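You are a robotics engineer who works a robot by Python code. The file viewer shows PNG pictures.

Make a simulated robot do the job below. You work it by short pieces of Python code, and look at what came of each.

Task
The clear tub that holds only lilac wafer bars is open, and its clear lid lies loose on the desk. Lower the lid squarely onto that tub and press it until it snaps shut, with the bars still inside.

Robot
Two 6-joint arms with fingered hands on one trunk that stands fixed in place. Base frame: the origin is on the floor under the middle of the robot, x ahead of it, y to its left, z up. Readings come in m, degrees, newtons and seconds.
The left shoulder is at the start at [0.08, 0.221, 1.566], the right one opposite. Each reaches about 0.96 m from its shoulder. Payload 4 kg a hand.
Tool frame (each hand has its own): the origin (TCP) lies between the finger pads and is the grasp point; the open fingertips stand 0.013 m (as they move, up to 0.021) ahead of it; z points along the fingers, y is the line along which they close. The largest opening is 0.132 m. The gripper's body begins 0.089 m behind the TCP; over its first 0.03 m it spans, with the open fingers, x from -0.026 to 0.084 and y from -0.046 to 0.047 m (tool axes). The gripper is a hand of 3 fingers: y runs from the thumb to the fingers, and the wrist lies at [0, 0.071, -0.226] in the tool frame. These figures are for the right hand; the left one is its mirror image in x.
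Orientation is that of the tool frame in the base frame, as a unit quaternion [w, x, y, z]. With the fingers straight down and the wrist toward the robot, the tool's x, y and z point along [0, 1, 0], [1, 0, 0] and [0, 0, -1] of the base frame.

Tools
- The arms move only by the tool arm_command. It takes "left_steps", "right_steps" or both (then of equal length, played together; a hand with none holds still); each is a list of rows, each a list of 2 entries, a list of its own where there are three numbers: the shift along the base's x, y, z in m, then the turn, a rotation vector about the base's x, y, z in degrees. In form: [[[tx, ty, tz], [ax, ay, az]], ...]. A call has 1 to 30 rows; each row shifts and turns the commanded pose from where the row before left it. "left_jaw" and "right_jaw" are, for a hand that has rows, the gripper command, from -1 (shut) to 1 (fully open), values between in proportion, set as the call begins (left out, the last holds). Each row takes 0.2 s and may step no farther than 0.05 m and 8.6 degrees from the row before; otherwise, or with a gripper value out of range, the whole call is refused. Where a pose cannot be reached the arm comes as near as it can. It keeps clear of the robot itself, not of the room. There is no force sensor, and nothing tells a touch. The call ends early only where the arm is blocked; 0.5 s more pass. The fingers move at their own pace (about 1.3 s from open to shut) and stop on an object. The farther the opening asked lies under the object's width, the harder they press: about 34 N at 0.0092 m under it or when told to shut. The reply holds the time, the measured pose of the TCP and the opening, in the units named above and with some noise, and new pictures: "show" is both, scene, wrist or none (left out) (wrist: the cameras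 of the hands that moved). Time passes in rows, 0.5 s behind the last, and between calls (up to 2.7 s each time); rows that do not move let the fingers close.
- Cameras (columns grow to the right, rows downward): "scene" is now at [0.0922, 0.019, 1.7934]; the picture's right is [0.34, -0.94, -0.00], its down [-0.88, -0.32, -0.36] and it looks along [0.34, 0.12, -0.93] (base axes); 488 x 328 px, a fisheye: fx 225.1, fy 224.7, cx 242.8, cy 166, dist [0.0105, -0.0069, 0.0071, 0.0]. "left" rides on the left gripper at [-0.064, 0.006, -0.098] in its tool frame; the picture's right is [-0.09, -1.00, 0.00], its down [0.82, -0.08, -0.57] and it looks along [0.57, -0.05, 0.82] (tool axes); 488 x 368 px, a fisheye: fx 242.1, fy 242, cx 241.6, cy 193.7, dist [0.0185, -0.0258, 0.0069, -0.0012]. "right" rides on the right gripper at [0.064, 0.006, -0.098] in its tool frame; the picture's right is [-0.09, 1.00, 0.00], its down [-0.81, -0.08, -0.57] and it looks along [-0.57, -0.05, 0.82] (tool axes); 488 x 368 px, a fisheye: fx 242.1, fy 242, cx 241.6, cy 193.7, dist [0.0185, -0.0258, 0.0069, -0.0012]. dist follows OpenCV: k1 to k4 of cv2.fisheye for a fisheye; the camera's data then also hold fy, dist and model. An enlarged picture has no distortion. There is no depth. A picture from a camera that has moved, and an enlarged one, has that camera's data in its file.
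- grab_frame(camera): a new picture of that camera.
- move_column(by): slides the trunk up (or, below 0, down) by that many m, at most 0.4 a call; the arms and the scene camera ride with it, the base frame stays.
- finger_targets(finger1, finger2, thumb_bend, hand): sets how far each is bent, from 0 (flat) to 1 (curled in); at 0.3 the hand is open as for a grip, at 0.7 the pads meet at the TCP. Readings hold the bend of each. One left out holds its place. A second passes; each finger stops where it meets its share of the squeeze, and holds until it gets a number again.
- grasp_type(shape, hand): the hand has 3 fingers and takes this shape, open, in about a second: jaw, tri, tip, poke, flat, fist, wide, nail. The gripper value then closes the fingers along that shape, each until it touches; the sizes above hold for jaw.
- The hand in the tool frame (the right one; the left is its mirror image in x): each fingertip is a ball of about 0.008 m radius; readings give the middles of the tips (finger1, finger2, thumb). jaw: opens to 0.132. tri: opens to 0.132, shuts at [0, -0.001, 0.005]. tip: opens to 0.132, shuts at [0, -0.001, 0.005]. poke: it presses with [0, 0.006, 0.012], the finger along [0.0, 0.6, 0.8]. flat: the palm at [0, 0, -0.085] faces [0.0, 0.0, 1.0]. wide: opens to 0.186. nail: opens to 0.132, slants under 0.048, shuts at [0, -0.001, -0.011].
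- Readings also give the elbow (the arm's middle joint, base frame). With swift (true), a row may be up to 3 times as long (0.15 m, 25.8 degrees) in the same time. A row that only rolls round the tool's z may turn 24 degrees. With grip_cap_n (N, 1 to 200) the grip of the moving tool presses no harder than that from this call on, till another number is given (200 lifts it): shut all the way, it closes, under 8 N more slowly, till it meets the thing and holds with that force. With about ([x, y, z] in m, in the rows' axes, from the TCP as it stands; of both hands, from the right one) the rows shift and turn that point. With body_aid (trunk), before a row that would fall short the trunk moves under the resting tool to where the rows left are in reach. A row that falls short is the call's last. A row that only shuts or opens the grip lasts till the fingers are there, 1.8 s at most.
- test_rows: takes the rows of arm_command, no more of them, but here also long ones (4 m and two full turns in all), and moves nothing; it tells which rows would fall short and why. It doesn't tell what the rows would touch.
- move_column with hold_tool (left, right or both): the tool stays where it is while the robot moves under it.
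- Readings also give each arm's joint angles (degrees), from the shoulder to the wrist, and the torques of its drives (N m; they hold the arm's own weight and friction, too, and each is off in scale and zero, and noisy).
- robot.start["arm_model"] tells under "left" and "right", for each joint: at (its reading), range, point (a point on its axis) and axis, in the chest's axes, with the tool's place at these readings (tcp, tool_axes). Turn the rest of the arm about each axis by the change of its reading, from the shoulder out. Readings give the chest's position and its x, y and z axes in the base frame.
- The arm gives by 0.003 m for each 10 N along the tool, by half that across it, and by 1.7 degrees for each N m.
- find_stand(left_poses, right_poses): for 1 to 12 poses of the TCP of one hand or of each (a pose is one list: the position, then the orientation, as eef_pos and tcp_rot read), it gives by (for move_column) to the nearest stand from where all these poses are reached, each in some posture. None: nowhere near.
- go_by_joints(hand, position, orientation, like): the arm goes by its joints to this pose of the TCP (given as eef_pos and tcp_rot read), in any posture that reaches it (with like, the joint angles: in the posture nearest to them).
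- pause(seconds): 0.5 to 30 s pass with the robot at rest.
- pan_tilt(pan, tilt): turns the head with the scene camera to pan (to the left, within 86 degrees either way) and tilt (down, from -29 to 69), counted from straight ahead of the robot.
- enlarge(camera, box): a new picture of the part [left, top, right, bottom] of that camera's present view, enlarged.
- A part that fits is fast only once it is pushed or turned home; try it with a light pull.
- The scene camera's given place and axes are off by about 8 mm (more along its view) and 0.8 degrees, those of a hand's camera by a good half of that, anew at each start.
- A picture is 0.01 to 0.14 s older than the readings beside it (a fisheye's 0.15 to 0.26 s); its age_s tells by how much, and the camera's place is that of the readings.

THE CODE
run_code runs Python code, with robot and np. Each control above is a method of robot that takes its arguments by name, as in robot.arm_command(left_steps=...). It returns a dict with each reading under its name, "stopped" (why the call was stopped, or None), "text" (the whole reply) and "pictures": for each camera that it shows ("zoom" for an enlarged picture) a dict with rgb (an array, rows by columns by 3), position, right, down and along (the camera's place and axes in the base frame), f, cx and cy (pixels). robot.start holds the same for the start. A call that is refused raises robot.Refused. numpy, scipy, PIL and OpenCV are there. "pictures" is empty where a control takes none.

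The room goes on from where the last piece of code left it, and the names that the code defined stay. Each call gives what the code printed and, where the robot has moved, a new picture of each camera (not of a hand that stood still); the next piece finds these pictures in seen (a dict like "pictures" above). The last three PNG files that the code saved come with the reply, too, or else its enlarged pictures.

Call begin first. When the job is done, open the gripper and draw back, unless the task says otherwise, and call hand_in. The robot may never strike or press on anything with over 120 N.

Request:
begin()

```text
The code runs in /workdir/runs/start0.
time: 0.0
left_eef_pos: [0.5663, 0.0582, 0.9138]
left_tcp_rot: [-0.002, 0.707, 0.707, 0.0]
left_gripper_width: 0.132
left_shape: jaw
left_bend: [0.3, 0.3, 0.3]
left_fingertips: [[-0.0118, 0.0744, 0.0051], [0.0114, 0.0734, 0.0049], [0.0012, -0.074, 0.0034]]
left_joint angles: [-16.4, 40.8, 0.0, 26.7, 10.8, -106.0, 15.7]
left_joint torques: [-1.45, 21.35, -0.65, 4.77, 0.34, -0.72, -0.15]
left_elbow: [0.3426, 0.1428, 1.3079]
right_eef_pos: [0.5728, -0.3294, 0.9369]
right_tcp_rot: [0.0, 0.707, 0.707, -0.001]
right_gripper_width: 0.1322
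right_shape: jaw
right_bend: [0.3, 0.3, 0.3]
right_fingertips: [[0.0127, 0.0743, 0.0051], [-0.012, 0.074, 0.005], [0.0004, -0.0751, 0.0044]]
right_joint angles: [10.9, 35.0, 0.0, 41.6, -7.8, -115.8, -11.8]
right_joint torques: [-1.78, 20.65, -0.18, 4.44, -0.13, -0.44, 0.04]
right_elbow: [0.324, -0.2697, 1.2818]
trunk travel left (down, up): [-0.819, 0.021]
chest position: [0.0049, -0.0015, 1.5655]
chest axes: [[1.0, -0.0002, -0.0034], [0.0002, 1.0, 0.0007], [0.0034, -0.0007, 1.0]]
head pan, tilt: [20.0, 68.8]
at 0 s; pictures: scene, right, left
```

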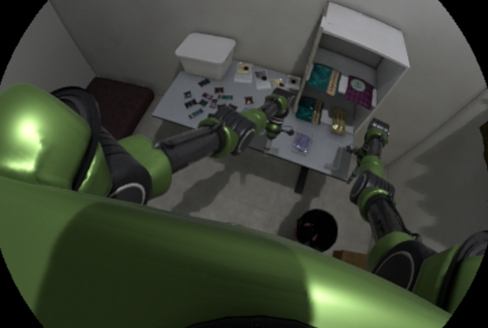

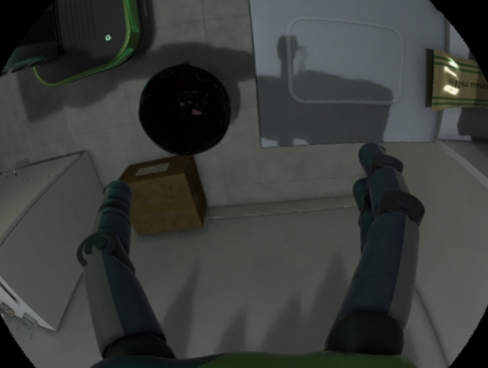

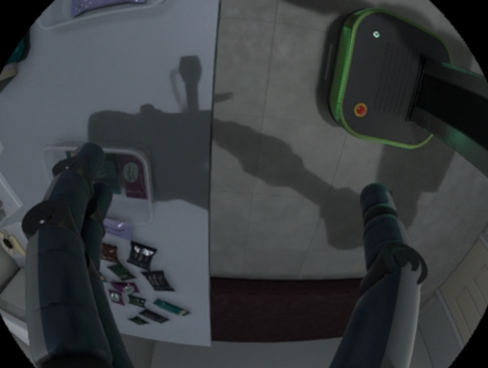

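```python
print(robot.start.keys())
for k,v in robot.start['pictures'].items():
    print(k, {a:b for a,b in v.items() if a!='rgb'})
r=robot.enlarge(camera='scene', box=[250,90,390,190])
print(r['text'])
print({a:b for a,b in r['pictures']['zoom'].items() if a!='rgb'}, r['pictures']['zoom']['rgb'].shape)
r=robot.enlarge(camera='scene', box=[140,20,320,160])
r=robot.enlarge(camera='right', box=[240,0,488,170])
print(robot.start['arm_model'])
```

```text
dict_keys(['stopped', 'text', 'time', 'left_eef_pos', 'left_tcp_rot', 'left_gripper_width', 'left_shape', 'left_bend', 'left_fingertips', 'left_joint angles', 'left_joint torques', 'left_elbow', 'right_eef_pos', 'right_tcp_rot', 'right_gripper_width', 'right_shape', 'right_bend', 'right_fingertips', 'right_joint angles', 'right_joint torques', 'right_elbow', 'trunk travel left (down, up)', 'chest position', 'chest axes', 'head pan, tilt', 'pictures', 'arm_model'])
scene {'position': array([0.0922, 0.019 , 1.7934]), 'right': array([ 0.3422, -0.9396, -0.0019]), 'down': array([-0.877 , -0.3187, -0.3596]), 'along': array([ 0.3373,  0.1247, -0.9331]), 'f': 225.1, 'cx': 242.8, 'cy': 166.0, 'fy': 224.7, 'dist': array([ 0.0105, -0.0069,  0.0071,  0.    ]), 'model': 'fisheye', 'age_s': 0.237}
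right {'position': array([ 0.5781, -0.266 ,  1.0342]), 'right': array([ 9.956e-01, -9.330e-02, -9.000e-04]), 'down': array([-0.0757, -0.8147,  0.5748]), 'along': array([-0.0544, -0.5723, -0.8183]), 'f': 242.1, 'cx': 241.6, 'cy': 193.7, 'fy': 242.0, 'dist': array([ 0.0185, -0.0258,  0.0069, -0.0012]), 'model': 'fisheye', 'age_s': 0.196}
left {'position': array([ 0.5712, -0.0073,  1.0113]), 'right': array([-9.958e-01, -9.230e-02,  5.000e-04]), 'down': array([-0.0751,  0.8137,  0.5764]), 'along': array([-0.0536,  0.5739, -0.8172]), 'f': 242.1, 'cx': 241.6, 'cy': 193.7, 'fy': 242.0, 'dist': array([ 0.0185, -0.0258,  0.0069, -0.0012]), 'model': 'fisheye', 'age_s': 0.172}
2.83 times; it has an f, cx and cy of its own
{'position': array([0.0922, 0.019 , 1.7934]), 'right': array([ 0.3422, -0.9396, -0.0019]), 'down': array([-0.877 , -0.3187, -0.3596]), 'along': array([ 0.3373,  0.1247, -0.9331]), 'f': 636.2, 'cx': -20.5, 'cy': 335.6, 'age_s': 0.237} (488, 488, 3)
{'left': {'at': [-16.42, 40.81, 0.0, 26.72, 10.84, -105.97, 15.74], 'range': [[-107.0, 107.0], [-66.0, 124.0], [0.0, 0.0], [2.0, 147.0], [-164.0, 164.0], [-115.0, 115.0], [-172.0, 172.0]], 'point': [[0.0743, 0.2221, 0.1038], [0.0747, 0.222, 0.0002], [0.1455, 0.2012, -0.0847], [0.3382, 0.1444, -0.2578], [0.4215, 0.1199, -0.3344], [0.628, 0.0591, -0.4225], [0.5833, 0.0591, -0.4764]], 'axis': [[-0.0034, 0.0007, 1.0], [-0.2826, -0.9592, -0.0002], [0.0, 0.0, 0.0], [-0.2826, -0.9592, -0.0002], [-0.8877, 0.2615, 0.3789], [-0.2092, -0.9623, 0.1738], [0.6386, 0.0002, 0.7696]], 'slides': [False, False, False, False, False, False, False], 'tcp': [0.5585, 0.059, -0.6485], 'tool_axes': [[0.0004, 1.0, -0.0006], [1.0, -0.0004, 0.0055], [0.0055, -0.0006, -1.0]]}, 'right': {'at': [10.94, 35.0, 0.0, 41.64, -7.75, -115.79, -11.82], 'range':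 [[-107.0, 107.0], [-66.0, 124.0], [0.0, 0.0], [2.0, 147.0], [-164.0, 164.0], [-115.0, 115.0], [-172.0, 172.0]], 'point': [[0.0743, -0.2196, 0.1042], [0.0747, -0.2197, 0.0006], [0.1383, -0.232, -0.0914], [0.3173, -0.2666, -0.284], [0.4135, -0.2852, -0.3459], [0.6358, -0.3282, -0.3988], [0.5911, -0.3282, -0.4527]], 'axis': [[0.0034, -0.0007, -1.0], [-0.1898, -0.9818, 0.0001], [0.0, 0.0, 0.0], [-0.1898, -0.9818, 0.0001], [0.956, -0.1848, -0.2276], [-0.1579, -0.9787, 0.1314], [-0.6385, -0.0003, -0.7696]], 'slides': [False, False, False, False, False, False, False], 'tcp': [0.5664, -0.3283, -0.6248], 'tool_axes': [[0.0003, 1.0, -0.0007], [1.0, -0.0003, 0.0056], [0.0056, -0.0007, -1.0]]}}
at 0 s; pictures: 002_zoom.png, 003_zoom.png, 004_zoom.png
```

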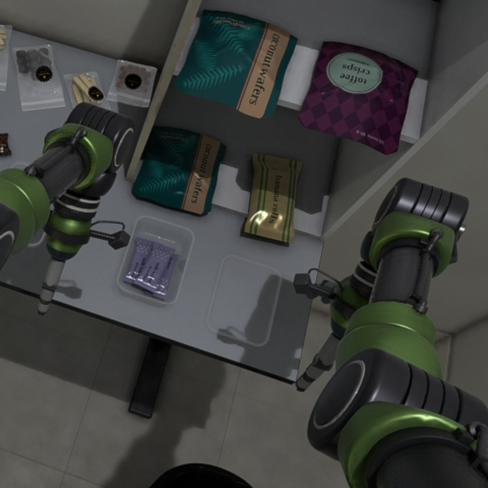

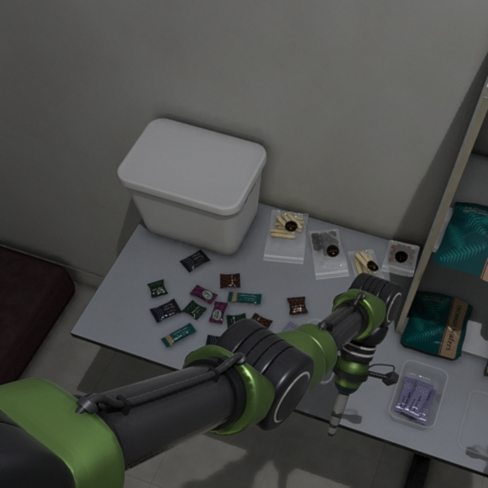

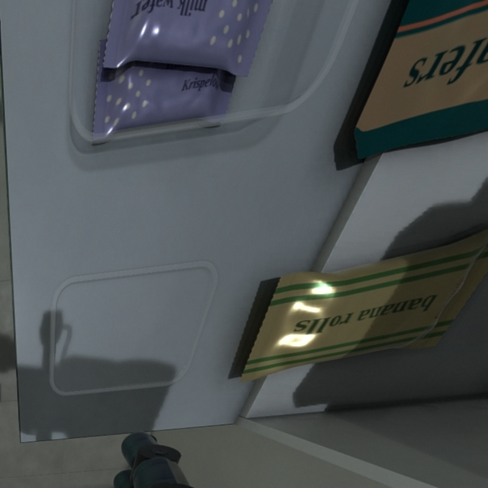

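```python
import cv2
from PIL import Image
from scipy.spatial.transform import Rotation as Rot
def ray(p,u,v):
    fy=p.get('fy',p['f'])
    x=(u-p['cx'])/p['f']; y=(v-p['cy'])/fy
    if p.get('model')=='fisheye':
        td=np.hypot(x,y); th=td; k=p['dist']
        for _ in range(20):
            th=th-(th*(1+k[0]*th**2+k[1]*th**4+k[2]*th**6+k[3]*th**8)-td)/(1+3*k[0]*th**2+5*k[1]*th**4+7*k[2]*th**6+9*k[3]*th**8)
        s=np.sin(th)/max(td,1e-9); d=np.array([x*s,y*s,np.cos(th)])
    else: d=np.array([x,y,1.])
    d=d[0]*p['right']+d[1]*p['down']+d[2]*p['along']
    return d/np.linalg.norm(d)
def proj(p,P):
    P=np.atleast_2d(P)-p['position']
    X=P@p['right'];Y=P@p['down'];Z=P@p['along']; fy=p.get('fy',p['f'])
    if p.get('model')=='fisheye':
        r=np.hypot(X,Y); th=np.arctan2(r,Z);k=p['dist']
        td=th*(1+k[0]*th**2+k[1]*th**4+k[2]*th**6+k[3]*th**8)
        s=td/np.maximum(r,1e-9)
        return np.stack([p['cx']+p['f']*X*s,p['cy']+fy*Y*s],1)
    return np.stack([p['cx']+p['f']*X/Z,p['cy']+fy*Y/Z],1)
def onz(p,u,v,z):
    d=ray(p,u,v); t=(z-p['position'][2])/d[2]; return p['position']+t*d
def tri(obs):
    A=np.zeros((3,3));b=np.zeros(3)
    for p,u,v in obs:
        d=ray(p,u,v);M=np.eye(3)-np.outer(d,d);A+=M;b+=M@p['position']
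    P=np.linalg.solve(A,b)
    return P,[np.round(proj(p,P)[0]-[u,v],1) for p,u,v in obs]
def zoom(cam,box):
    return robot.enlarge(camera=cam,box=box)['pictures']['zoom']
def save(p,name,scale=2):
    im=p['rgb'] if isinstance(p,dict) else p
    im=cv2.resize(im,None,fx=scale,fy=scale,interpolation=cv2.INTER_CUBIC)
    Image.fromarray(im).save(name)
Zs=zoom('scene',[285,115,375,185])
Zr=zoom('right',[245,0,445,160])
Zl=zoom('left',[20,110,220,340])
save(Zs,'a.png');save(Zr,'b.png');save(Zl,'c.png')
for z in (Zs,Zr,Zl): print({a:b for a,b in z.items() if a!='rgb'}, z['rgb'].shape)
```

```text
{'position': array([0.0922, 0.019 , 1.7934]), 'right': array([ 0.3422, -0.9396, -0.0019]), 'down': array([-0.877 , -0.3187, -0.3596]), 'along': array([ 0.3373,  0.1247, -0.9331]), 'f': 1003.1, 'cx': -190.7, 'cy': 326.8, 'age_s': 0.237} (488, 488, 3)
{'position': array([ 0.5781, -0.266 ,  1.0342]), 'right': array([ 9.956e-01, -9.330e-02, -9.000e-04]), 'down': array([-0.0757, -0.8147,  0.5748]), 'along': array([-0.0544, -0.5723, -0.8183]), 'f': 229.1, 'cx': -3.4, 'cy': 491.0, 'age_s': 0.196} (488, 488, 3)
{'position': array([ 0.5712, -0.0073,  1.0113]), 'right': array([-9.958e-01, -9.230e-02,  5.000e-04]), 'down': array([-0.0751,  0.8137,  0.5764]), 'along': array([-0.0536,  0.5739, -0.8172]), 'f': 301.5, 'cx': 506.7, 'cy': 158.5, 'age_s': 0.172} (488, 488, 3)
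at 0 s; pictures: a.png, b.png, c.png
```

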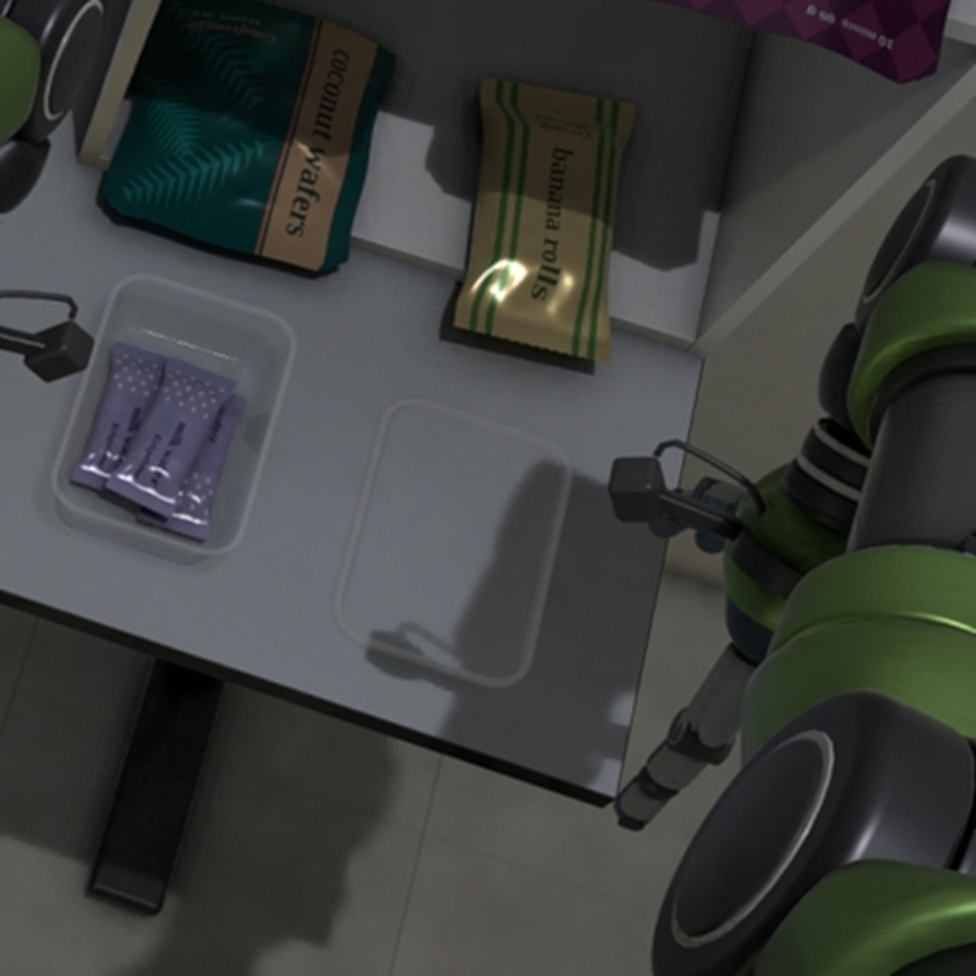

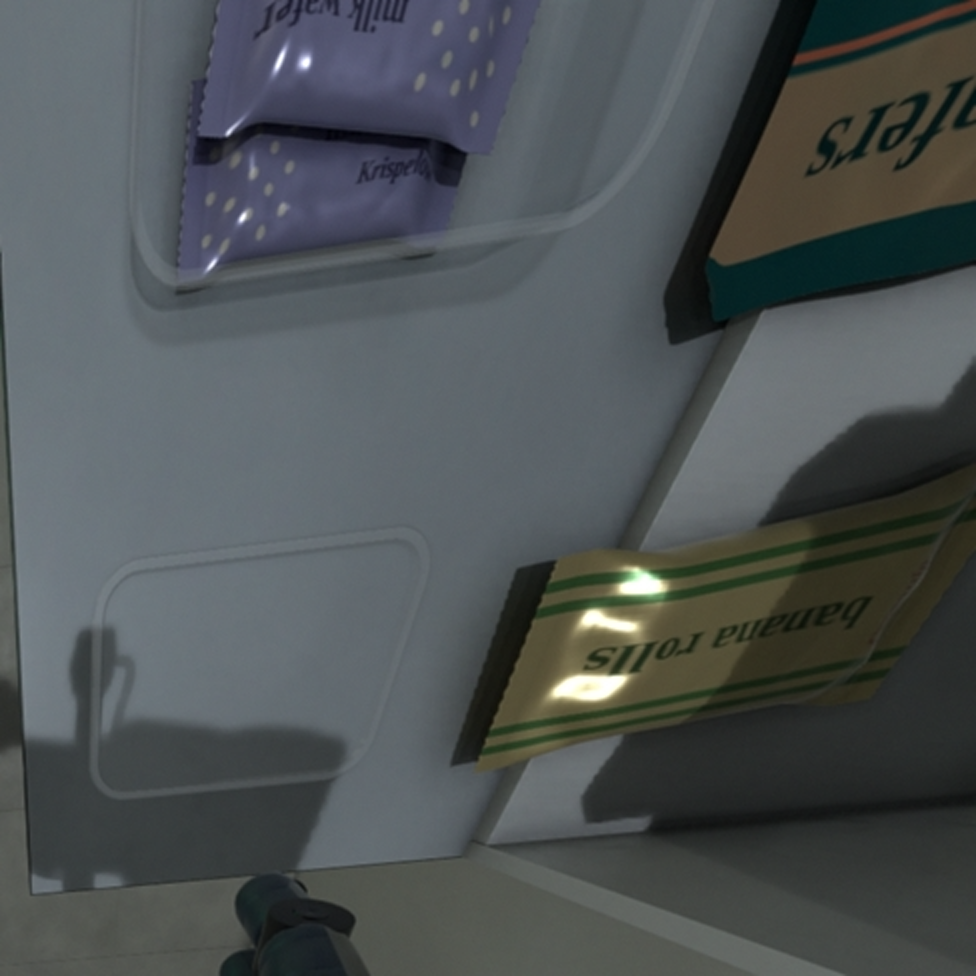

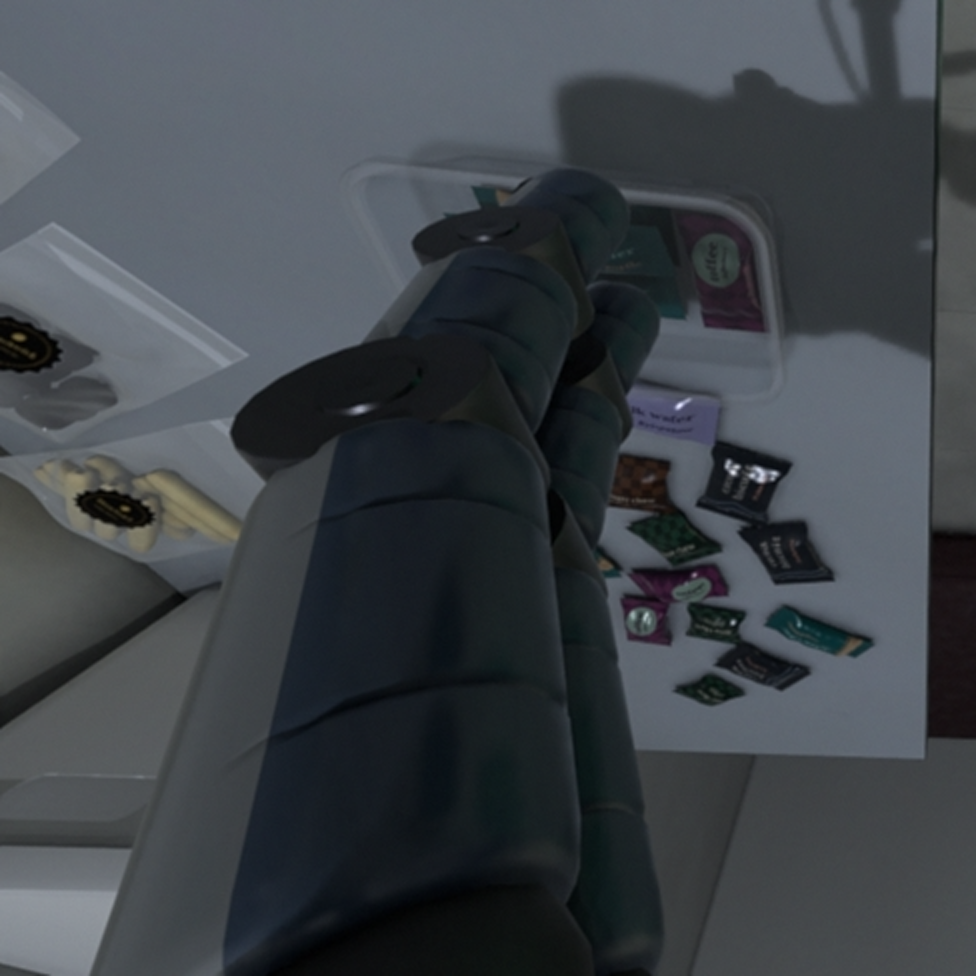

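```python
def T2(*o): return tri([(p,(u-.5)/2,(v-.5)/2) for p,u,v in o])
print('desk corner',T2((Zs,618,796),(Zr,31,893)))
print('banana corner',T2((Zs,608,360),(Zr,477,771)))
print('banana corner2',T2((Zs,456,327),(Zr,556,560)))
print('bar corner',T2((Zs,208,540),(Zr,178,283)))
print('lid corner near right',T2((Zs,520,680),(Zr,100,792)))
print('lid corner far left',T2((Zs,396,406),(Zr,418,536)))
print('tub near right',T2((Zs,230,548),(Zr,160,277)))
for z in (0.72,0.74,0.76):
  print(z,[np.round(onz(Zs,u/2,v/2,z),3) for u,v in [(618,796),(0,592),(396,406),(562,445),(520,680),(342,632)]])
  print(z,[np.round(onz(Zr,u/2,v/2,z),3) for u,v in [(31,893),(0,255),(418,536),(355,767),(100,792),(112,575)]])
```

```text
desk corner (array([ 0.59039408, -0.39610382,  0.72683955]), [array([8.2, 0.3]), array([-1.3, -5.7])])
banana corner (array([ 0.8620433 , -0.34090263,  0.73007806]), [array([ 7.2, -1. ]), array([-1.2, -6.4])])
banana corner2 (array([ 0.86398456, -0.24878951,  0.71626824]), [array([ 3.1, -2.7]), array([-4.7, -1.9])])
bar corner (array([ 0.67088557, -0.14078645,  0.70375154]), [array([0.3, 2.6]), array([ 3.6, -3.9])])
lid corner near right (array([ 0.64274586, -0.33553451,  0.71379097]), [array([6.7, 3.1]), array([ 1.5, -6.4])])
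lid corner far left (array([ 0.81767148, -0.23128118,  0.68045296]), [array([ 0.6, -1.1]), array([-1.8,  0.2])])
tub near right (array([ 0.65549842, -0.1496662 ,  0.73239121]), [array([0.3, 2.2]), array([ 3.3, -3.7])])
0.72 [array([ 0.591, -0.39 ,  0.72 ]), array([ 0.592, -0.032,  0.72 ]), array([ 0.79 , -0.222,  0.72 ]), array([ 0.798, -0.321,  0.72 ]), array([ 0.641, -0.326,  0.72 ]), array([ 0.635, -0.224,  0.72 ])]
0.72 [array([ 0.592, -0.408,  0.72 ]), array([ 0.593, -0.135,  0.72 ]), array([ 0.793, -0.235,  0.72 ]), array([ 0.8  , -0.342,  0.72 ]), array([ 0.64 , -0.342,  0.72 ]), array([ 0.642, -0.236,  0.72 ])]
0.74 [array([ 0.581, -0.383,  0.74 ]), array([ 0.582, -0.031,  0.74 ]), array([ 0.777, -0.218,  0.74 ]), array([ 0.785, -0.315,  0.74 ]), array([ 0.63, -0.32,  0.74]), array([ 0.625, -0.22 ,  0.74 ])]
0.74 [array([ 0.592, -0.399,  0.74 ]), array([ 0.592, -0.144,  0.74 ]), array([ 0.779, -0.237,  0.74 ]), array([ 0.785, -0.337,  0.74 ]), array([ 0.636, -0.337,  0.74 ]), array([ 0.638, -0.238,  0.74 ])]
0.76 [array([ 0.572, -0.375,  0.76 ]), array([ 0.573, -0.03 ,  0.76 ]), array([ 0.764, -0.213,  0.76 ]), array([ 0.772, -0.308,  0.76 ]), array([ 0.62 , -0.313,  0.76 ]), array([ 0.615, -0.215,  0.76 ])]
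0.76 [array([ 0.591, -0.39 ,  0.76 ]), array([ 0.591, -0.152,  0.76 ]), array([ 0.766, -0.239,  0.76 ]), array([ 0.771, -0.332,  0.76 ]), array([ 0.632, -0.332,  0.76 ]), array([ 0.634, -0.24 ,  0.76 ])]
at 0 s; pictures: none, as the robot has not moved
```

```python
def quat(R):
    q=Rot.from_matrix(R).as_quat(); return [float(q[3]),float(q[0]),float(q[1]),float(q[2])]
def Rq(q): return Rot.from_quat([q[1],q[2],q[3],q[0]]).as_matrix()
def Rdown(yaw):
    # tool y along heading yaw (deg) in base, z down
    y=np.array([np.cos(np.radians(yaw)),np.sin(np.radians(yaw)),0]);z=np.array([0,0,-1.]);return np.stack([np.cross(y,z),y,z],1)
for yaw in (90,-90,180,0):
    poses=[[x,y,z]+quat(Rdown(yaw)) for x,y,z in [(0.72,-0.29,0.73),(0.72,-0.29,0.88),(0.73,-0.10,0.88),(0.73,-0.10,0.76)]]
    try: print(yaw,robot.find_stand(right_poses=poses)['text'])
    except Exception as e: print(yaw,e)
for a in (90,-90):
    print(a,robot.test_rows(right_steps=[[[0.05,0.03,0],[0,0,a]]])['text'])
print(np.round([onz(robot.start['pictures']['scene'],u,v,0.72) for u,v in [(150,115),(185,63)]],3))
```

```text
90 by: None
-90 by: None
180 by: None
0 by: None
90 every row is in reach
right fingertips at the last pose, as now bent (base frame): [[0.609, -0.225, 0.933], [0.633, -0.225, 0.933], [0.621, -0.374, 0.934]]
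-90 every row is in reach
right fingertips at the last pose, as now bent (base frame): [[0.633, -0.373, 0.933], [0.609, -0.373, 0.933], [0.621, -0.224, 0.934]]
[[0.601 0.808 0.72 ]
 [1.068 0.806 0.72 ]]
at 0 s; pictures: scene
```

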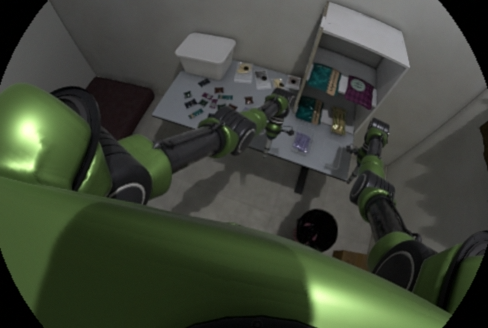

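```python
for yaw in (90,-90,180,0,135,-135):
    out=[]
    for x,y,z in [(0.72,-0.29,0.73),(0.72,-0.29,0.88),(0.73,-0.10,0.88),(0.73,-0.10,0.76),(0.65,-0.29,0.73)]:
        out.append(robot.find_stand(right_poses=[[x,y,z]+quat(Rdown(yaw))])['text'])
    print(yaw,out)
for a in (90,-90):
    print(a,robot.test_rows(right_steps=[[[0.05,0.03,0],[0,0,a]],[[0.1,0.0,0],[0,0,0]],[[0.,0.0,-0.1],[0,0,0]],[[0.,0.0,-0.1],[0,0,0]]])['text'])
```

```text
90 ['by: -0.5', 'by: -0.4', 'by: None', 'by: -0.5', 'by: -0.5']
-90 ['by: -0.5', 'by: -0.3', 'by: -0.4', 'by: -0.5', 'by: -0.4']
180 ['by: -0.4', 'by: -0.2', 'by: -0.4', 'by: -0.5', 'by: -0.4']
0 ['by: None', 'by: None', 'by: None', 'by: None', 'by: None']
135 ['by: -0.6', 'by: -0.4', 'by: -0.4', 'by: -0.5', 'by: -0.4']
-135 ['by: -0.6', 'by: -0.4', 'by: -0.4', 'by: -0.5', 'by: -0.4']
90 right hand would fall short: row 2, 3, 4 (row 2: the arm is stretched; short by 0.042 m and 0.0 degrees; the last pose is in reach with the trunk moved by -0.3 m; with body_aid the robot looks for a place from which the rows are in reach)
right fingertips at the last pose, as now bent (base frame): [[0.709, -0.225, 0.733], [0.733, -0.225, 0.733], [0.721, -0.374, 0.734]]
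-90 right hand would fall short: row 2, 3, 4 (row 2: the arm is stretched; short by 0.061 m and 0.0 degrees; the last pose is in reach with the trunk moved by -0.35 m; with body_aid the robot looks for a place from which the rows are in reach)
right fingertips at the last pose, as now bent (base frame): [[0.733, -0.373, 0.733], [0.709, -0.373, 0.733], [0.721, -0.224, 0.734]]
at 0 s; pictures: scene
```

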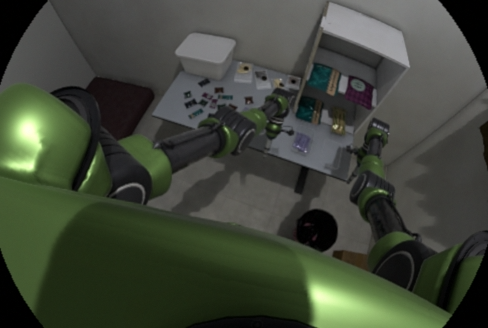

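```python
from scipy.optimize import least_squares
AM=robot.start['arm_model']
def fk(side,q,chest,axes=np.eye(3)):
    m=AM[side];R=np.eye(3);t=np.zeros(3);pts=[]
    for i in range(7):
        a=np.array(m['axis'][i]);p=np.array(m['point'][i]);pts.append(R@p+t)
        if np.linalg.norm(a)<.5: continue
        Ri=Rot.from_rotvec(a/np.linalg.norm(a)*np.radians(q[i]-m['at'][i])).as_matrix()
        t=R@(p-Ri@p)+t;R=R@Ri
    return chest+axes@(R@np.array(m['tcp'])+t), axes@R@np.array(m['tool_axes']).T, [chest+axes@p for p in pts]
def ik(side,P,R,chest,q0):
    m=AM[side];idx=[0,1,3,4,5,6];lo=np.array([m['range'][i][0] for i in idx]);hi=np.array([m['range'][i][1] for i in idx])
    def full(x):
        q=np.zeros(7);q[idx]=x;return q
    def f(x):
        p,r,_=fk(side,full(x),chest);return np.r_[(p-P),0.2*Rot.from_matrix(r@R.T).as_rotvec()]
    s=least_squares(f,np.clip(np.array(q0)[idx],lo+.1,hi-.1),bounds=(lo,hi))
    return full(s.x),np.linalg.norm(s.fun)
ch0=np.array(robot.start['chest position'])
print(fk('right',robot.start['right_joint angles'],ch0)[:2])
for yaw,q0 in ((-90,[10,50,0,40,-40,-90,60]),(90,[10,50,0,40,40,-90,-60]),(180,[10,50,0,40,0,-40,170])):
  for by in (-0.35,-0.42,-0.5):
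    print('yaw',yaw,'by',by)
    for P in [(0.72,-0.29,0.73),(0.72,-0.29,0.88),(0.73,-0.10,0.88),(0.73,-0.10,0.76)]:
        best=None
        for qq in (q0,[10,50,0,40,60,-90,60],[10,50,0,40,-60,-90,-60],[10,50,0,40,0,-60,120],[10,50,0,40,0,-60,-120]):
            q,e=ik('right',np.array(P),Rdown(yaw),ch0+[0,0,by],qq)
            if best is None or e<best[1]-1e-4: best=(q,e)
        print('  ',P,np.round(best[0]),round(best[1],4),np.round(fk('right',best[0],ch0+[0,0,by])[2][3],2))
```

```text
(array([ 0.57106688, -0.32963944,  0.94054449]), array([[-3.06615832e-04,  1.00000518e+00,  4.58322171e-03],
       [ 9.99998963e-01,  3.10029546e-04, -1.59687294e-03],
       [-1.59994994e-03,  4.58252136e-03, -1.00000415e+00]]))
yaw -90 by -0.35
   (0.72, -0.29, 0.73) [ 12.  51.   0.  36.  39. -96.  79.] 0.0 [ 0.39 -0.29  1.01]
   (0.72, -0.29, 0.88) [  12.   53.    0.   58.   43. -113.   95.] 0.0 [ 0.39 -0.29  1.02]
   (0.73, -0.1, 0.88) [  -4.   52.    0.   59.   41. -103.  107.] 0.0 [ 0.4  -0.2   1.02]
   (0.73, -0.1, 0.76) [ -4.  49.   0.  45.  40. -90.  96.] 0.0 [ 0.39 -0.2   1.  ]
yaw -90 by -0.42
   (0.72, -0.29, 0.73) [  12.   50.    0.   50.   41. -105.   87.] 0.0 [ 0.38 -0.29  0.93]
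   (0.72, -0.29, 0.88) [  12.   58.    0.   59.   46. -115.  101.] 0.018 [ 0.41 -0.29  0.98]
   (0.73, -0.1, 0.88) [  -4.   57.    0.   62.   43. -109.  113.] 0.0 [ 0.41 -0.2   0.97]
   (0.73, -0.1, 0.76) [ -4.  50.   0.  55.  40. -98. 103.] 0.0 [ 0.39 -0.2   0.93]
yaw -90 by -0.5
   (0.72, -0.29, 0.73) [  12.   53.    0.   58.   43. -113.   95.] 0.0 [ 0.39 -0.29  0.87]
   (0.72, -0.29, 0.88) [  13.   66.    0.   55.   49. -115.  107.] 0.0399 [ 0.43 -0.3   0.95]
   (0.73, -0.1, 0.88) [  -4.   64.    0.   62.   45. -114.  118.] 0.0 [ 0.43 -0.19  0.94]
   (0.73, -0.1, 0.76) [  -4.   54.    0.   61.   42. -106.  110.] 0.0 [ 0.4  -0.2   0.88]
yaw 90 by -0.35
   (0.72, -0.29, 0.73) [ -0.  46.   0.  45. -40. -91. -91.] 0.0 [ 0.38 -0.22  0.98]
   (0.72, -0.29, 0.88) [  -0.   50.    0.   63.  -42. -108. -105.] 0.0 [ 0.39 -0.22  1.  ]
   (0.73, -0.1, 0.88) [ -16.   58.    0.   47.  -42. -112.  -88.] 0.0 [ 0.4  -0.13  1.05]
   (0.73, -0.1, 0.76) [-16.  59.   0.  25. -38. -96. -74.] 0.0 [ 0.41 -0.12  1.06]
yaw 90 by -0.42
   (0.72, -0.29, 0.73) [  -0.   46.    0.   56.  -41. -100.  -98.] 0.0 [ 0.38 -0.22  0.92]
   (0.72, -0.29, 0.88) [  -0.   55.    0.   66.  -44. -113. -111.] 0.0 [ 0.41 -0.22  0.96]
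   (0.73, -0.1, 0.88) [ -16.   64.    0.   46.  -44. -115.  -93.] 0.0132 [ 0.42 -0.12  1.02]
   (0.73, -0.1, 0.76) [ -16.   57.    0.   42.  -40. -107.  -83.] 0.0 [ 0.4  -0.13  0.97]
yaw 90 by -0.5
   (0.72, -0.29, 0.73) [  -0.   50.    0.   63.  -42. -108. -105.] 0.0 [ 0.39 -0.22  0.85]
   (0.72, -0.29, 0.88) [  -0.   61.    0.   66.  -47. -115. -117.] 0.0161 [ 0.43 -0.22  0.92]
   (0.73, -0.1, 0.88) [ -16.   83.    0.   21.  -43. -115.  -90.] 0.0264 [ 0.44 -0.12  1.06]
   (0.73, -0.1, 0.76) [ -16.   59.    0.   49.  -43. -115.  -90.] 0.0003 [ 0.41 -0.12  0.91]
yaw 180 by -0.35
   (0.72, -0.29, 0.73) [  7.  32.   0.  70.   5. -63. 172.] 0.0012 [ 0.31 -0.25  0.92]
   (0.72, -0.29, 0.88) [  7.  39.   0.  84.   6. -83. 172.] 0.0076 [ 0.34 -0.25  0.95]
   (0.73, -0.1, 0.88) [ -12.   42.    0.   79.   -8.  -82. -170.] 0.0 [ 0.35 -0.16  0.96]
   (0.73, -0.1, 0.76) [ -12.   36.    0.   69.   -8.  -66. -167.] 0.0 [ 0.33 -0.17  0.94]
yaw 180 by -0.42
   (0.72, -0.29, 0.73) [  7.  34.   0.  78.   6. -73. 172.] 0.0042 [ 0.32 -0.25  0.86]
   (0.72, -0.29, 0.88) [  7.  45.   0.  86.   5. -92. 172.] 0.0104 [ 0.37 -0.26  0.91]
   (0.73, -0.1, 0.88) [ -12.   47.    0.   81.   -8.  -89. -171.] 0.0 [ 0.38 -0.16  0.92]
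   (0.73, -0.1, 0.76) [ -12.   39.    0.   76.   -8.  -75. -169.] 0.0 [ 0.34 -0.17  0.88]
yaw 180 by -0.5
   (0.72, -0.29, 0.73) [  7.  39.   0.  84.   6. -83. 172.] 0.0076 [ 0.34 -0.25  0.8 ]
   (0.72, -0.29, 0.88) [   7.   53.    0.   86.    5. -100.  172.] 0.013 [ 0.4  -0.26  0.87]
   (0.73, -0.1, 0.88) [ -12.   55.    0.   81.   -8.  -97. -172.] 0.0 [ 0.4  -0.15  0.88]
   (0.73, -0.1, 0.76) [ -12.   44.    0.   80.   -8.  -85. -170.] 0.0 [ 0.36 -0.16  0.82]
at 0 s; pictures: none, as the robot has not moved
```

```python
S={'r':robot.start}
def upd(r):
    if 'right_eef_pos' in r: S['r']=r
    if r.get('stopped'): print('STOPPED',r['stopped'])
    return r
def pose(side):
    r=S['r'];return np.array(r[side+'_eef_pos']),Rq(r[side+'_tcp_rot'])
def rows_to(side,P=None,R=None,step=0.03,astep=7,n=None):
    p,r=pose(side)
    d=np.zeros(3) if P is None else np.array(P)-p
    a=np.zeros(3) if R is None else np.degrees(Rot.from_matrix(R@r.T).as_rotvec())
    if n is None: n=int(max(1,np.ceil(np.linalg.norm(d)/step),np.ceil(np.linalg.norm(a)/astep)))
    return [[(d/n).tolist(),(a/n).tolist()] for _ in range(n)]
def st(side='right'):
    r=S['r'];p,R=pose(side)
    print(side,'t',r['time'],'pos',np.round(p,4),'yaw',round(np.degrees(np.arctan2(R[1,1],R[0,1])),2),'z',np.round(R[:,2],3),'w',r[side+'_gripper_width'],'q',r[side+'_joint angles'],'tau',r[side+'_joint torques'],'chest',r['chest position'])
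def go(side,P=None,R=None,step=0.03,astep=7,**kw):
    rows=rows_to(side,P,R,step,astep)
    for i in range(0,len(rows),30):
        r=upd(robot.arm_command(**{side+'_steps':rows[i:i+30]},**kw))
    st(side);return r
n=14
L=rows_to('left',[0.56,0.16,0.94],Rdown(90),n=n);Rr=rows_to('right',[0.60,-0.29,0.92],Rdown(-90),n=n)
print(robot.test_rows(left_steps=L,right_steps=Rr)['text'])
r=upd(robot.arm_command(left_steps=L,right_steps=Rr));st('left');st('right')
r=upd(robot.move_column(by=-0.25,hold_tool='both'));print(r['text'])
```

```text
every row is in reach
left fingertips at the last pose, as now bent (base frame): [[0.569, 0.235, 0.937], [0.545, 0.235, 0.937], [0.557, 0.086, 0.938]]
right fingertips at the last pose, as now bent (base frame): [[0.61, -0.364, 0.917], [0.586, -0.364, 0.917], [0.598, -0.215, 0.917]]
left t 4.1 pos [0.5573 0.1611 0.9414] yaw 90.0 z [ 0.004  0.002 -1.   ] w 0.132 q [1.2, 14.6, 0.0, 74.4, 39.8, -89.7, 88.1] tau [-1.07, 15.34, -0.44, 5.72, 0.74, -0.17, -0.13] chest [0.0052, -0.0009, 1.5665]
right t 4.1 pos [ 0.5969 -0.2906  0.9218] yaw -90.0 z [ 0.002  0.004 -1.   ] w 0.1322 q [15.3, 26.8, 0.0, 52.6, 38.6, -91.4, 71.3] tau [-1.36, 18.4, -0.26, 5.17, 0.4, -0.17, 0.06] chest [0.0052, -0.0009, 1.5665]
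time: 7.2
left_eef_pos: [0.5572, 0.1609, 0.9422]
left_tcp_rot: [0.002, 0.0, 1.0, 0.001]
left_gripper_width: 0.132
left_shape: jaw
left_bend: [0.3, 0.3, 0.3]
left_fingertips: [[-0.0118, 0.0744, 0.0051], [0.0114, 0.0734, 0.0049], [0.0012, -0.074, 0.0034]]
left_joint angles: [1.2, 17.5, 0.0, 98.9, 43.1, -110.3, 106.5]
left_joint torques: [-1.52, 16.02, -0.35, 5.82, 0.69, -0.1, -0.11]
left_elbow: [0.2287, 0.2263, 1.0533]
right_eef_pos: [0.5968, -0.2904, 0.9221]
right_tcp_rot: [-0.002, 1.0, 0.0, 0.001]
right_gripper_width: 0.1322
right_shape: jaw
right_bend: [0.3, 0.3, 0.3]
right_fingertips: [[0.0127, 0.0743, 0.0051], [-0.012, 0.074, 0.005], [0.0004, -0.0751, 0.0044]]
right_joint angles: [15.3, 25.5, 0.0, 83.1, 42.8, -113.7, 90.7]
right_joint torques: [-1.9, 19.29, -0.16, 5.24, 0.46, 0.04, 0.04]
right_elbow: [0.2697, -0.2717, 1.076]
right hand out of reach, approached as far as the arm can: row 1
trunk travel left (down, up): [-0.65, 0.19]
chest position: [0.0048, -0.0007, 1.3969]
chest axes: [[1.0, 0.0, -0.0029], [0.0, 1.0, 0.0003], [0.0029, -0.0003, 1.0]]
head pan, tilt: [20.0, 68.8]
at 7 s; pictures: scene, right, left
```

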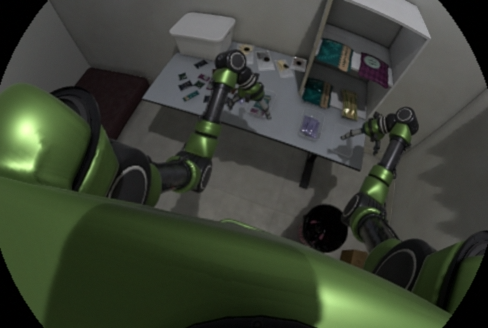

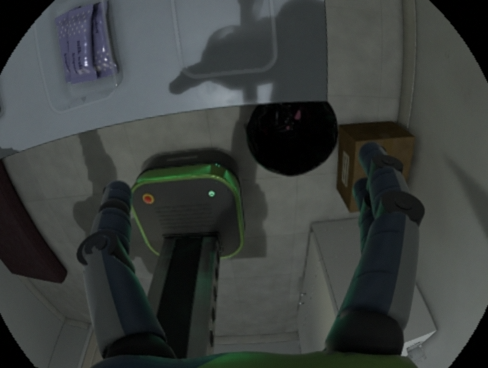

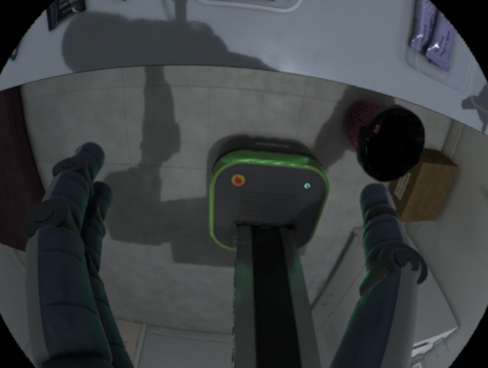

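```python
Zs2=zoom('scene',[280,0,440,180]);save(Zs2,'a.png')
Zs3=zoom('scene',[292,100,382,175]);save(Zs3,'b.png')
Zr2=zoom('right',[30,0,300,130]);save(Zr2,'c.png')
P1={'scene':seen['scene'],'right':seen['right'],'left':seen['left']}
```

```text
at 7 s; pictures: a.png, b.png, c.png
```

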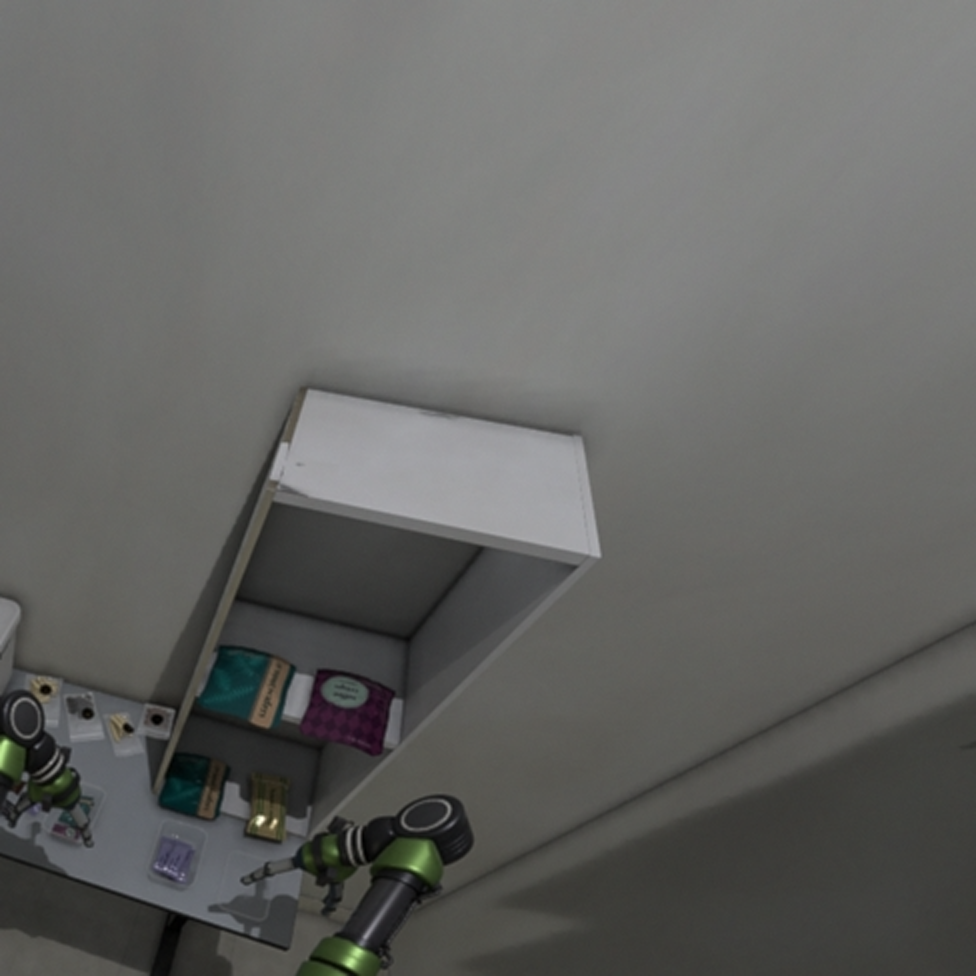

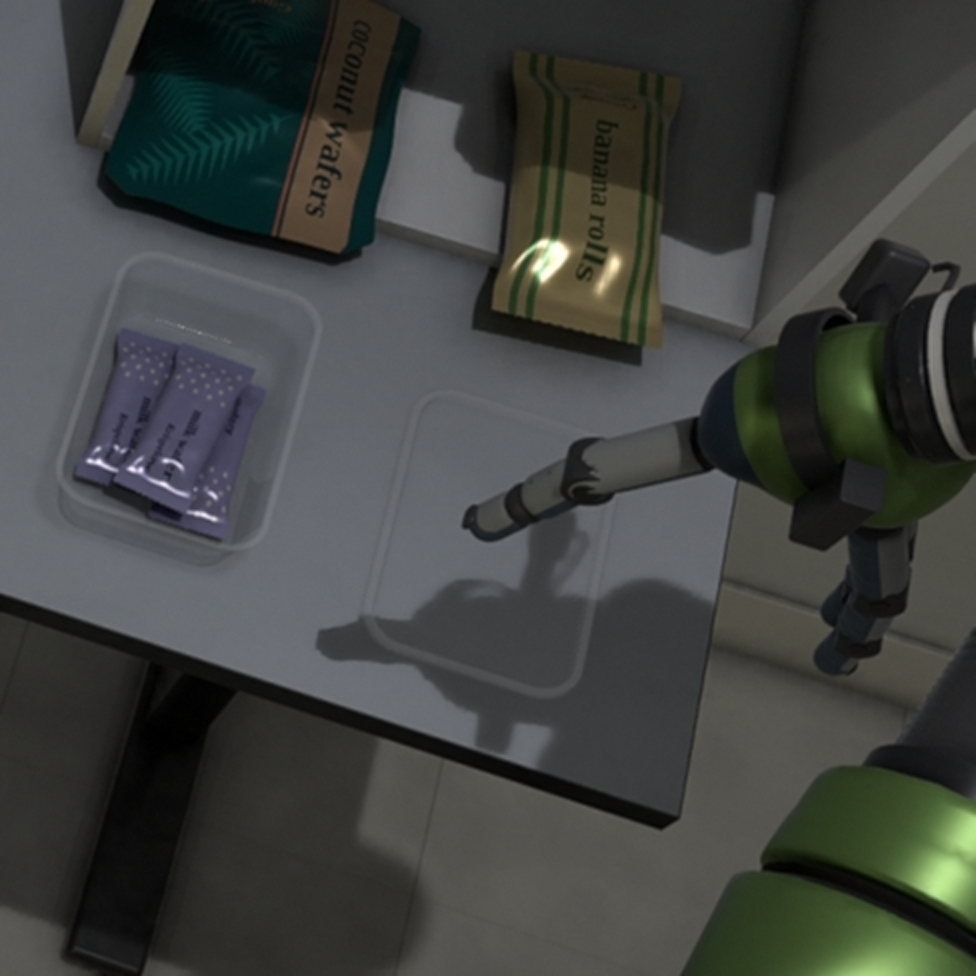

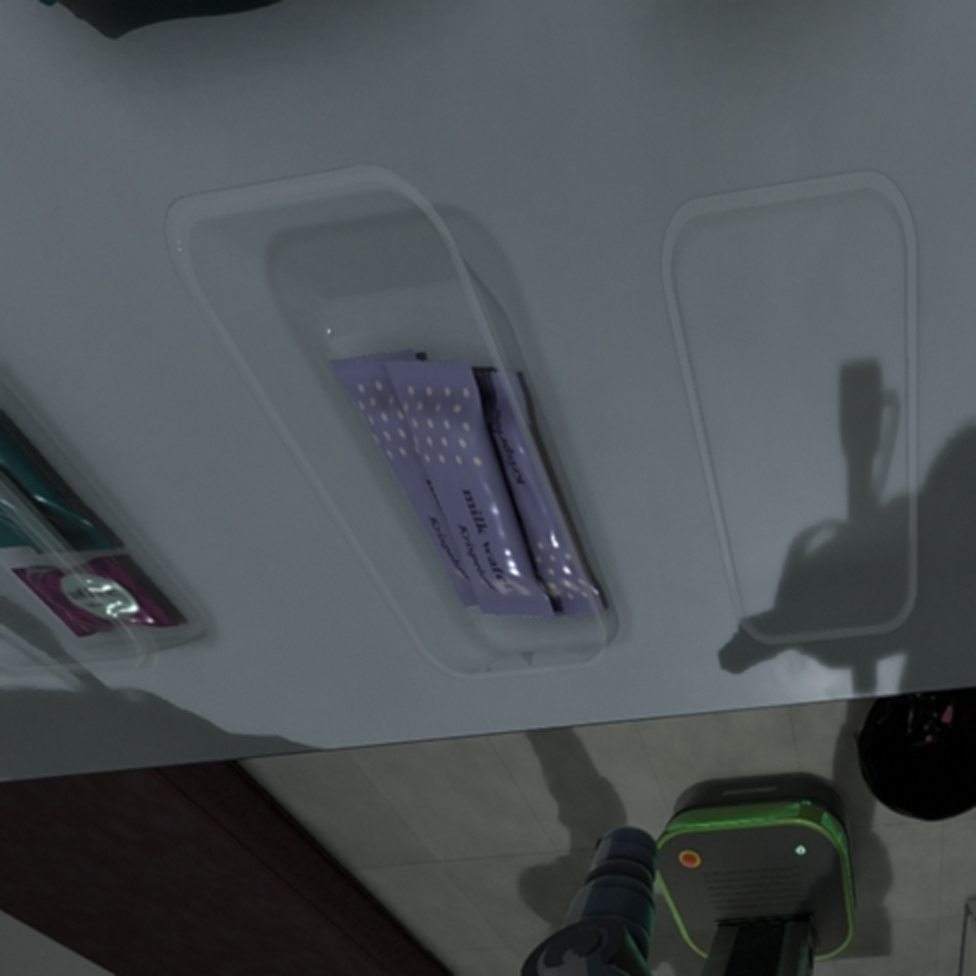

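```python
n=10
L=rows_to('left',[0.62,0.14,0.88],Rdown(150),n=n);Rr=rows_to('right',[0.66,-0.29,0.84],Rdown(-90),n=n)
print(robot.test_rows(left_steps=L,right_steps=Rr)['text'])
r=upd(robot.arm_command(left_steps=L,right_steps=Rr));st('left');st('right')
r=upd(robot.move_column(by=-0.15,hold_tool='both'));st('left');st('right');print(r['text'][-400:])
go('right',[0.72,-0.29,0.84],Rdown(-90))
```

```text
every row is in reach
left fingertips at the last pose, as now bent (base frame): [[0.562, 0.187, 0.875], [0.55, 0.166, 0.875], [0.685, 0.102, 0.876]]
right fingertips at the last pose, as now bent (base frame): [[0.672, -0.364, 0.835], [0.648, -0.364, 0.835], [0.661, -0.215, 0.835]]
left t 9.7 pos [0.6198 0.1395 0.8799] yaw 150.1 z [-0.     0.004 -1.   ] w 0.132 q [-5.5, 15.8, 0.0, 90.5, 16.3, -69.6, 155.0] tau [-1.79, 15.58, -0.76, 6.67, 0.29, 0.38, -0.11] chest [0.0051, -0.0008, 1.397]
right t 9.7 pos [ 0.6617 -0.2906  0.8393] yaw -90.11 z [ 0.002 -0.004 -1.   ] w 0.1322 q [13.5, 36.5, 0.0, 51.1, 38.8, -96.5, 77.8] tau [-1.58, 21.47, -0.27, 5.47, 0.47, -0.05, 0.0] chest [0.0051, -0.0008, 1.397]
left t 12.8 pos [0.6199 0.1395 0.88  ] yaw 150.0 z [-0.     0.004 -1.   ] w 0.132 q [-5.5, 24.2, 0.0, 105.0, 15.3, -91.6, 161.2] tau [-1.58, 18.04, -0.61, 5.27, 0.3, 0.37, -0.19] chest [0.0033, -0.0004, 1.2476]
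right t 12.8 pos [ 0.6613 -0.2902  0.8396] yaw -90.11 z [ 0.002 -0.004 -1.   ] w 0.1322 q [13.5, 38.1, 0.0, 73.6, 43.3, -114.8, 94.2] tau [-1.64, 21.78, -0.26, 5.28, 0.37, 0.19, 0.0] chest [0.0033, -0.0004, 1.2476]
074, 0.005], [0.0004, -0.0751, 0.0044]]
right_joint angles: [13.5, 38.1, 0.0, 73.6, 43.3, -114.8, 94.2]
right_joint torques: [-1.64, 21.78, -0.26, 5.28, 0.37, 0.19, 0.0]
right_elbow: [0.3349, -0.2825, 0.9736]
trunk travel left (down, up): [-0.5, 0.34]
chest position: [0.0033, -0.0004, 1.2476]
chest axes: [[1.0, 0.0, -0.0033], [0.0, 1.0, 0.0005], [0.0033, -0.0005, 1.0]]
head pan, tilt: [20.0, 68.8]
right t 13.9 pos [ 0.7201 -0.2909  0.8406] yaw -90.11 z [-0.002  0.    -1.   ] w 0.1322 q [12.3, 49.4, 0.0, 52.8, 41.0, -107.2, 88.4] tau [-1.68, 25.43, -0.23, 5.24, 0.4, 0.16, -0.01] chest [0.0034, -0.0004, 1.2476]
at 14 s; pictures: scene, right, left
```

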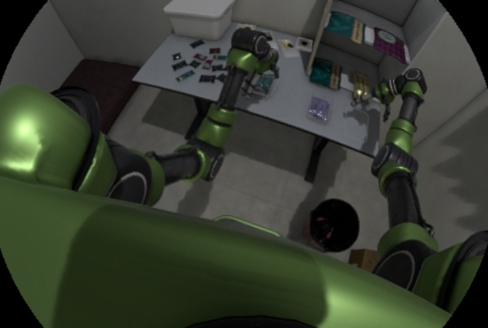

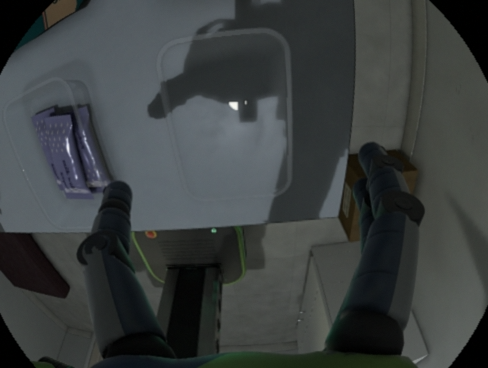

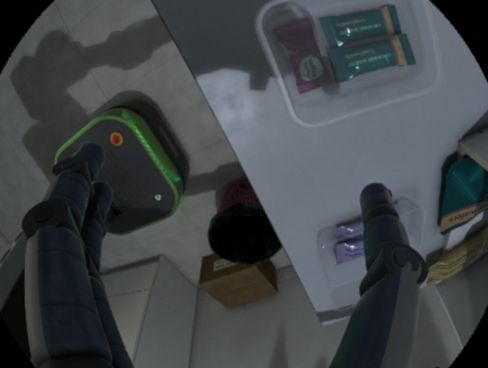

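```python
def ortho(p,z,x0,x1,y0,y1,res=0.00025,grid=0.02,enh=True):
    # image: up=+x, right=-y
    xs=np.arange(x1,x0,-res);ys=np.arange(y1,y0,-res)
    X,Y=np.meshgrid(xs,ys,indexing='ij')
    uv=proj(p,np.stack([X.ravel(),Y.ravel(),np.full(X.size,z)],1)).reshape(X.shape+(2,)).astype(np.float32)
    im=cv2.remap(p['rgb'],uv[...,0],uv[...,1],cv2.INTER_CUBIC)
    if enh: im=enhance(im)
    if grid:
        for x in np.arange(np.ceil(x0/grid)*grid,x1,grid):
            r=int(round((x1-x)/res));cv2.line(im,(0,r),(12,r),(255,255,0),1);cv2.putText(im,'%.2f'%x,(14,r+4),0,0.4,(255,255,0),1)
        for y in np.arange(np.ceil(y0/grid)*grid,y1,grid):
            c=int(round((y1-y)/res));cv2.line(im,(c,0),(c,12),(255,255,0),1);cv2.putText(im,'%.2f'%y,(c-18,26),0,0.4,(255,255,0),1)
    return im
def enhance(im,lo=2,hi=99):
    g=im.astype(float);v=g.mean(2);v=v[v>0];a,b=np.percentile(v,[lo,hi]);return np.clip((g-a)/(b-a)*255,0,255).astype(np.uint8)
A1=zoom('right',[140,15,310,215]);save(enhance(A1['rgb']),'a.png')
Image.fromarray(ortho(A1,0.725,0.61,0.83,-0.37,-0.21)).save('b.png')
A1t=zoom('right',[0,60,150,240]);save(enhance(A1t['rgb']),'c.png')
F1=seen['right'];FL1=seen['left']
```

```text
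at 14 s; pictures: a.png, b.png, c.png
```

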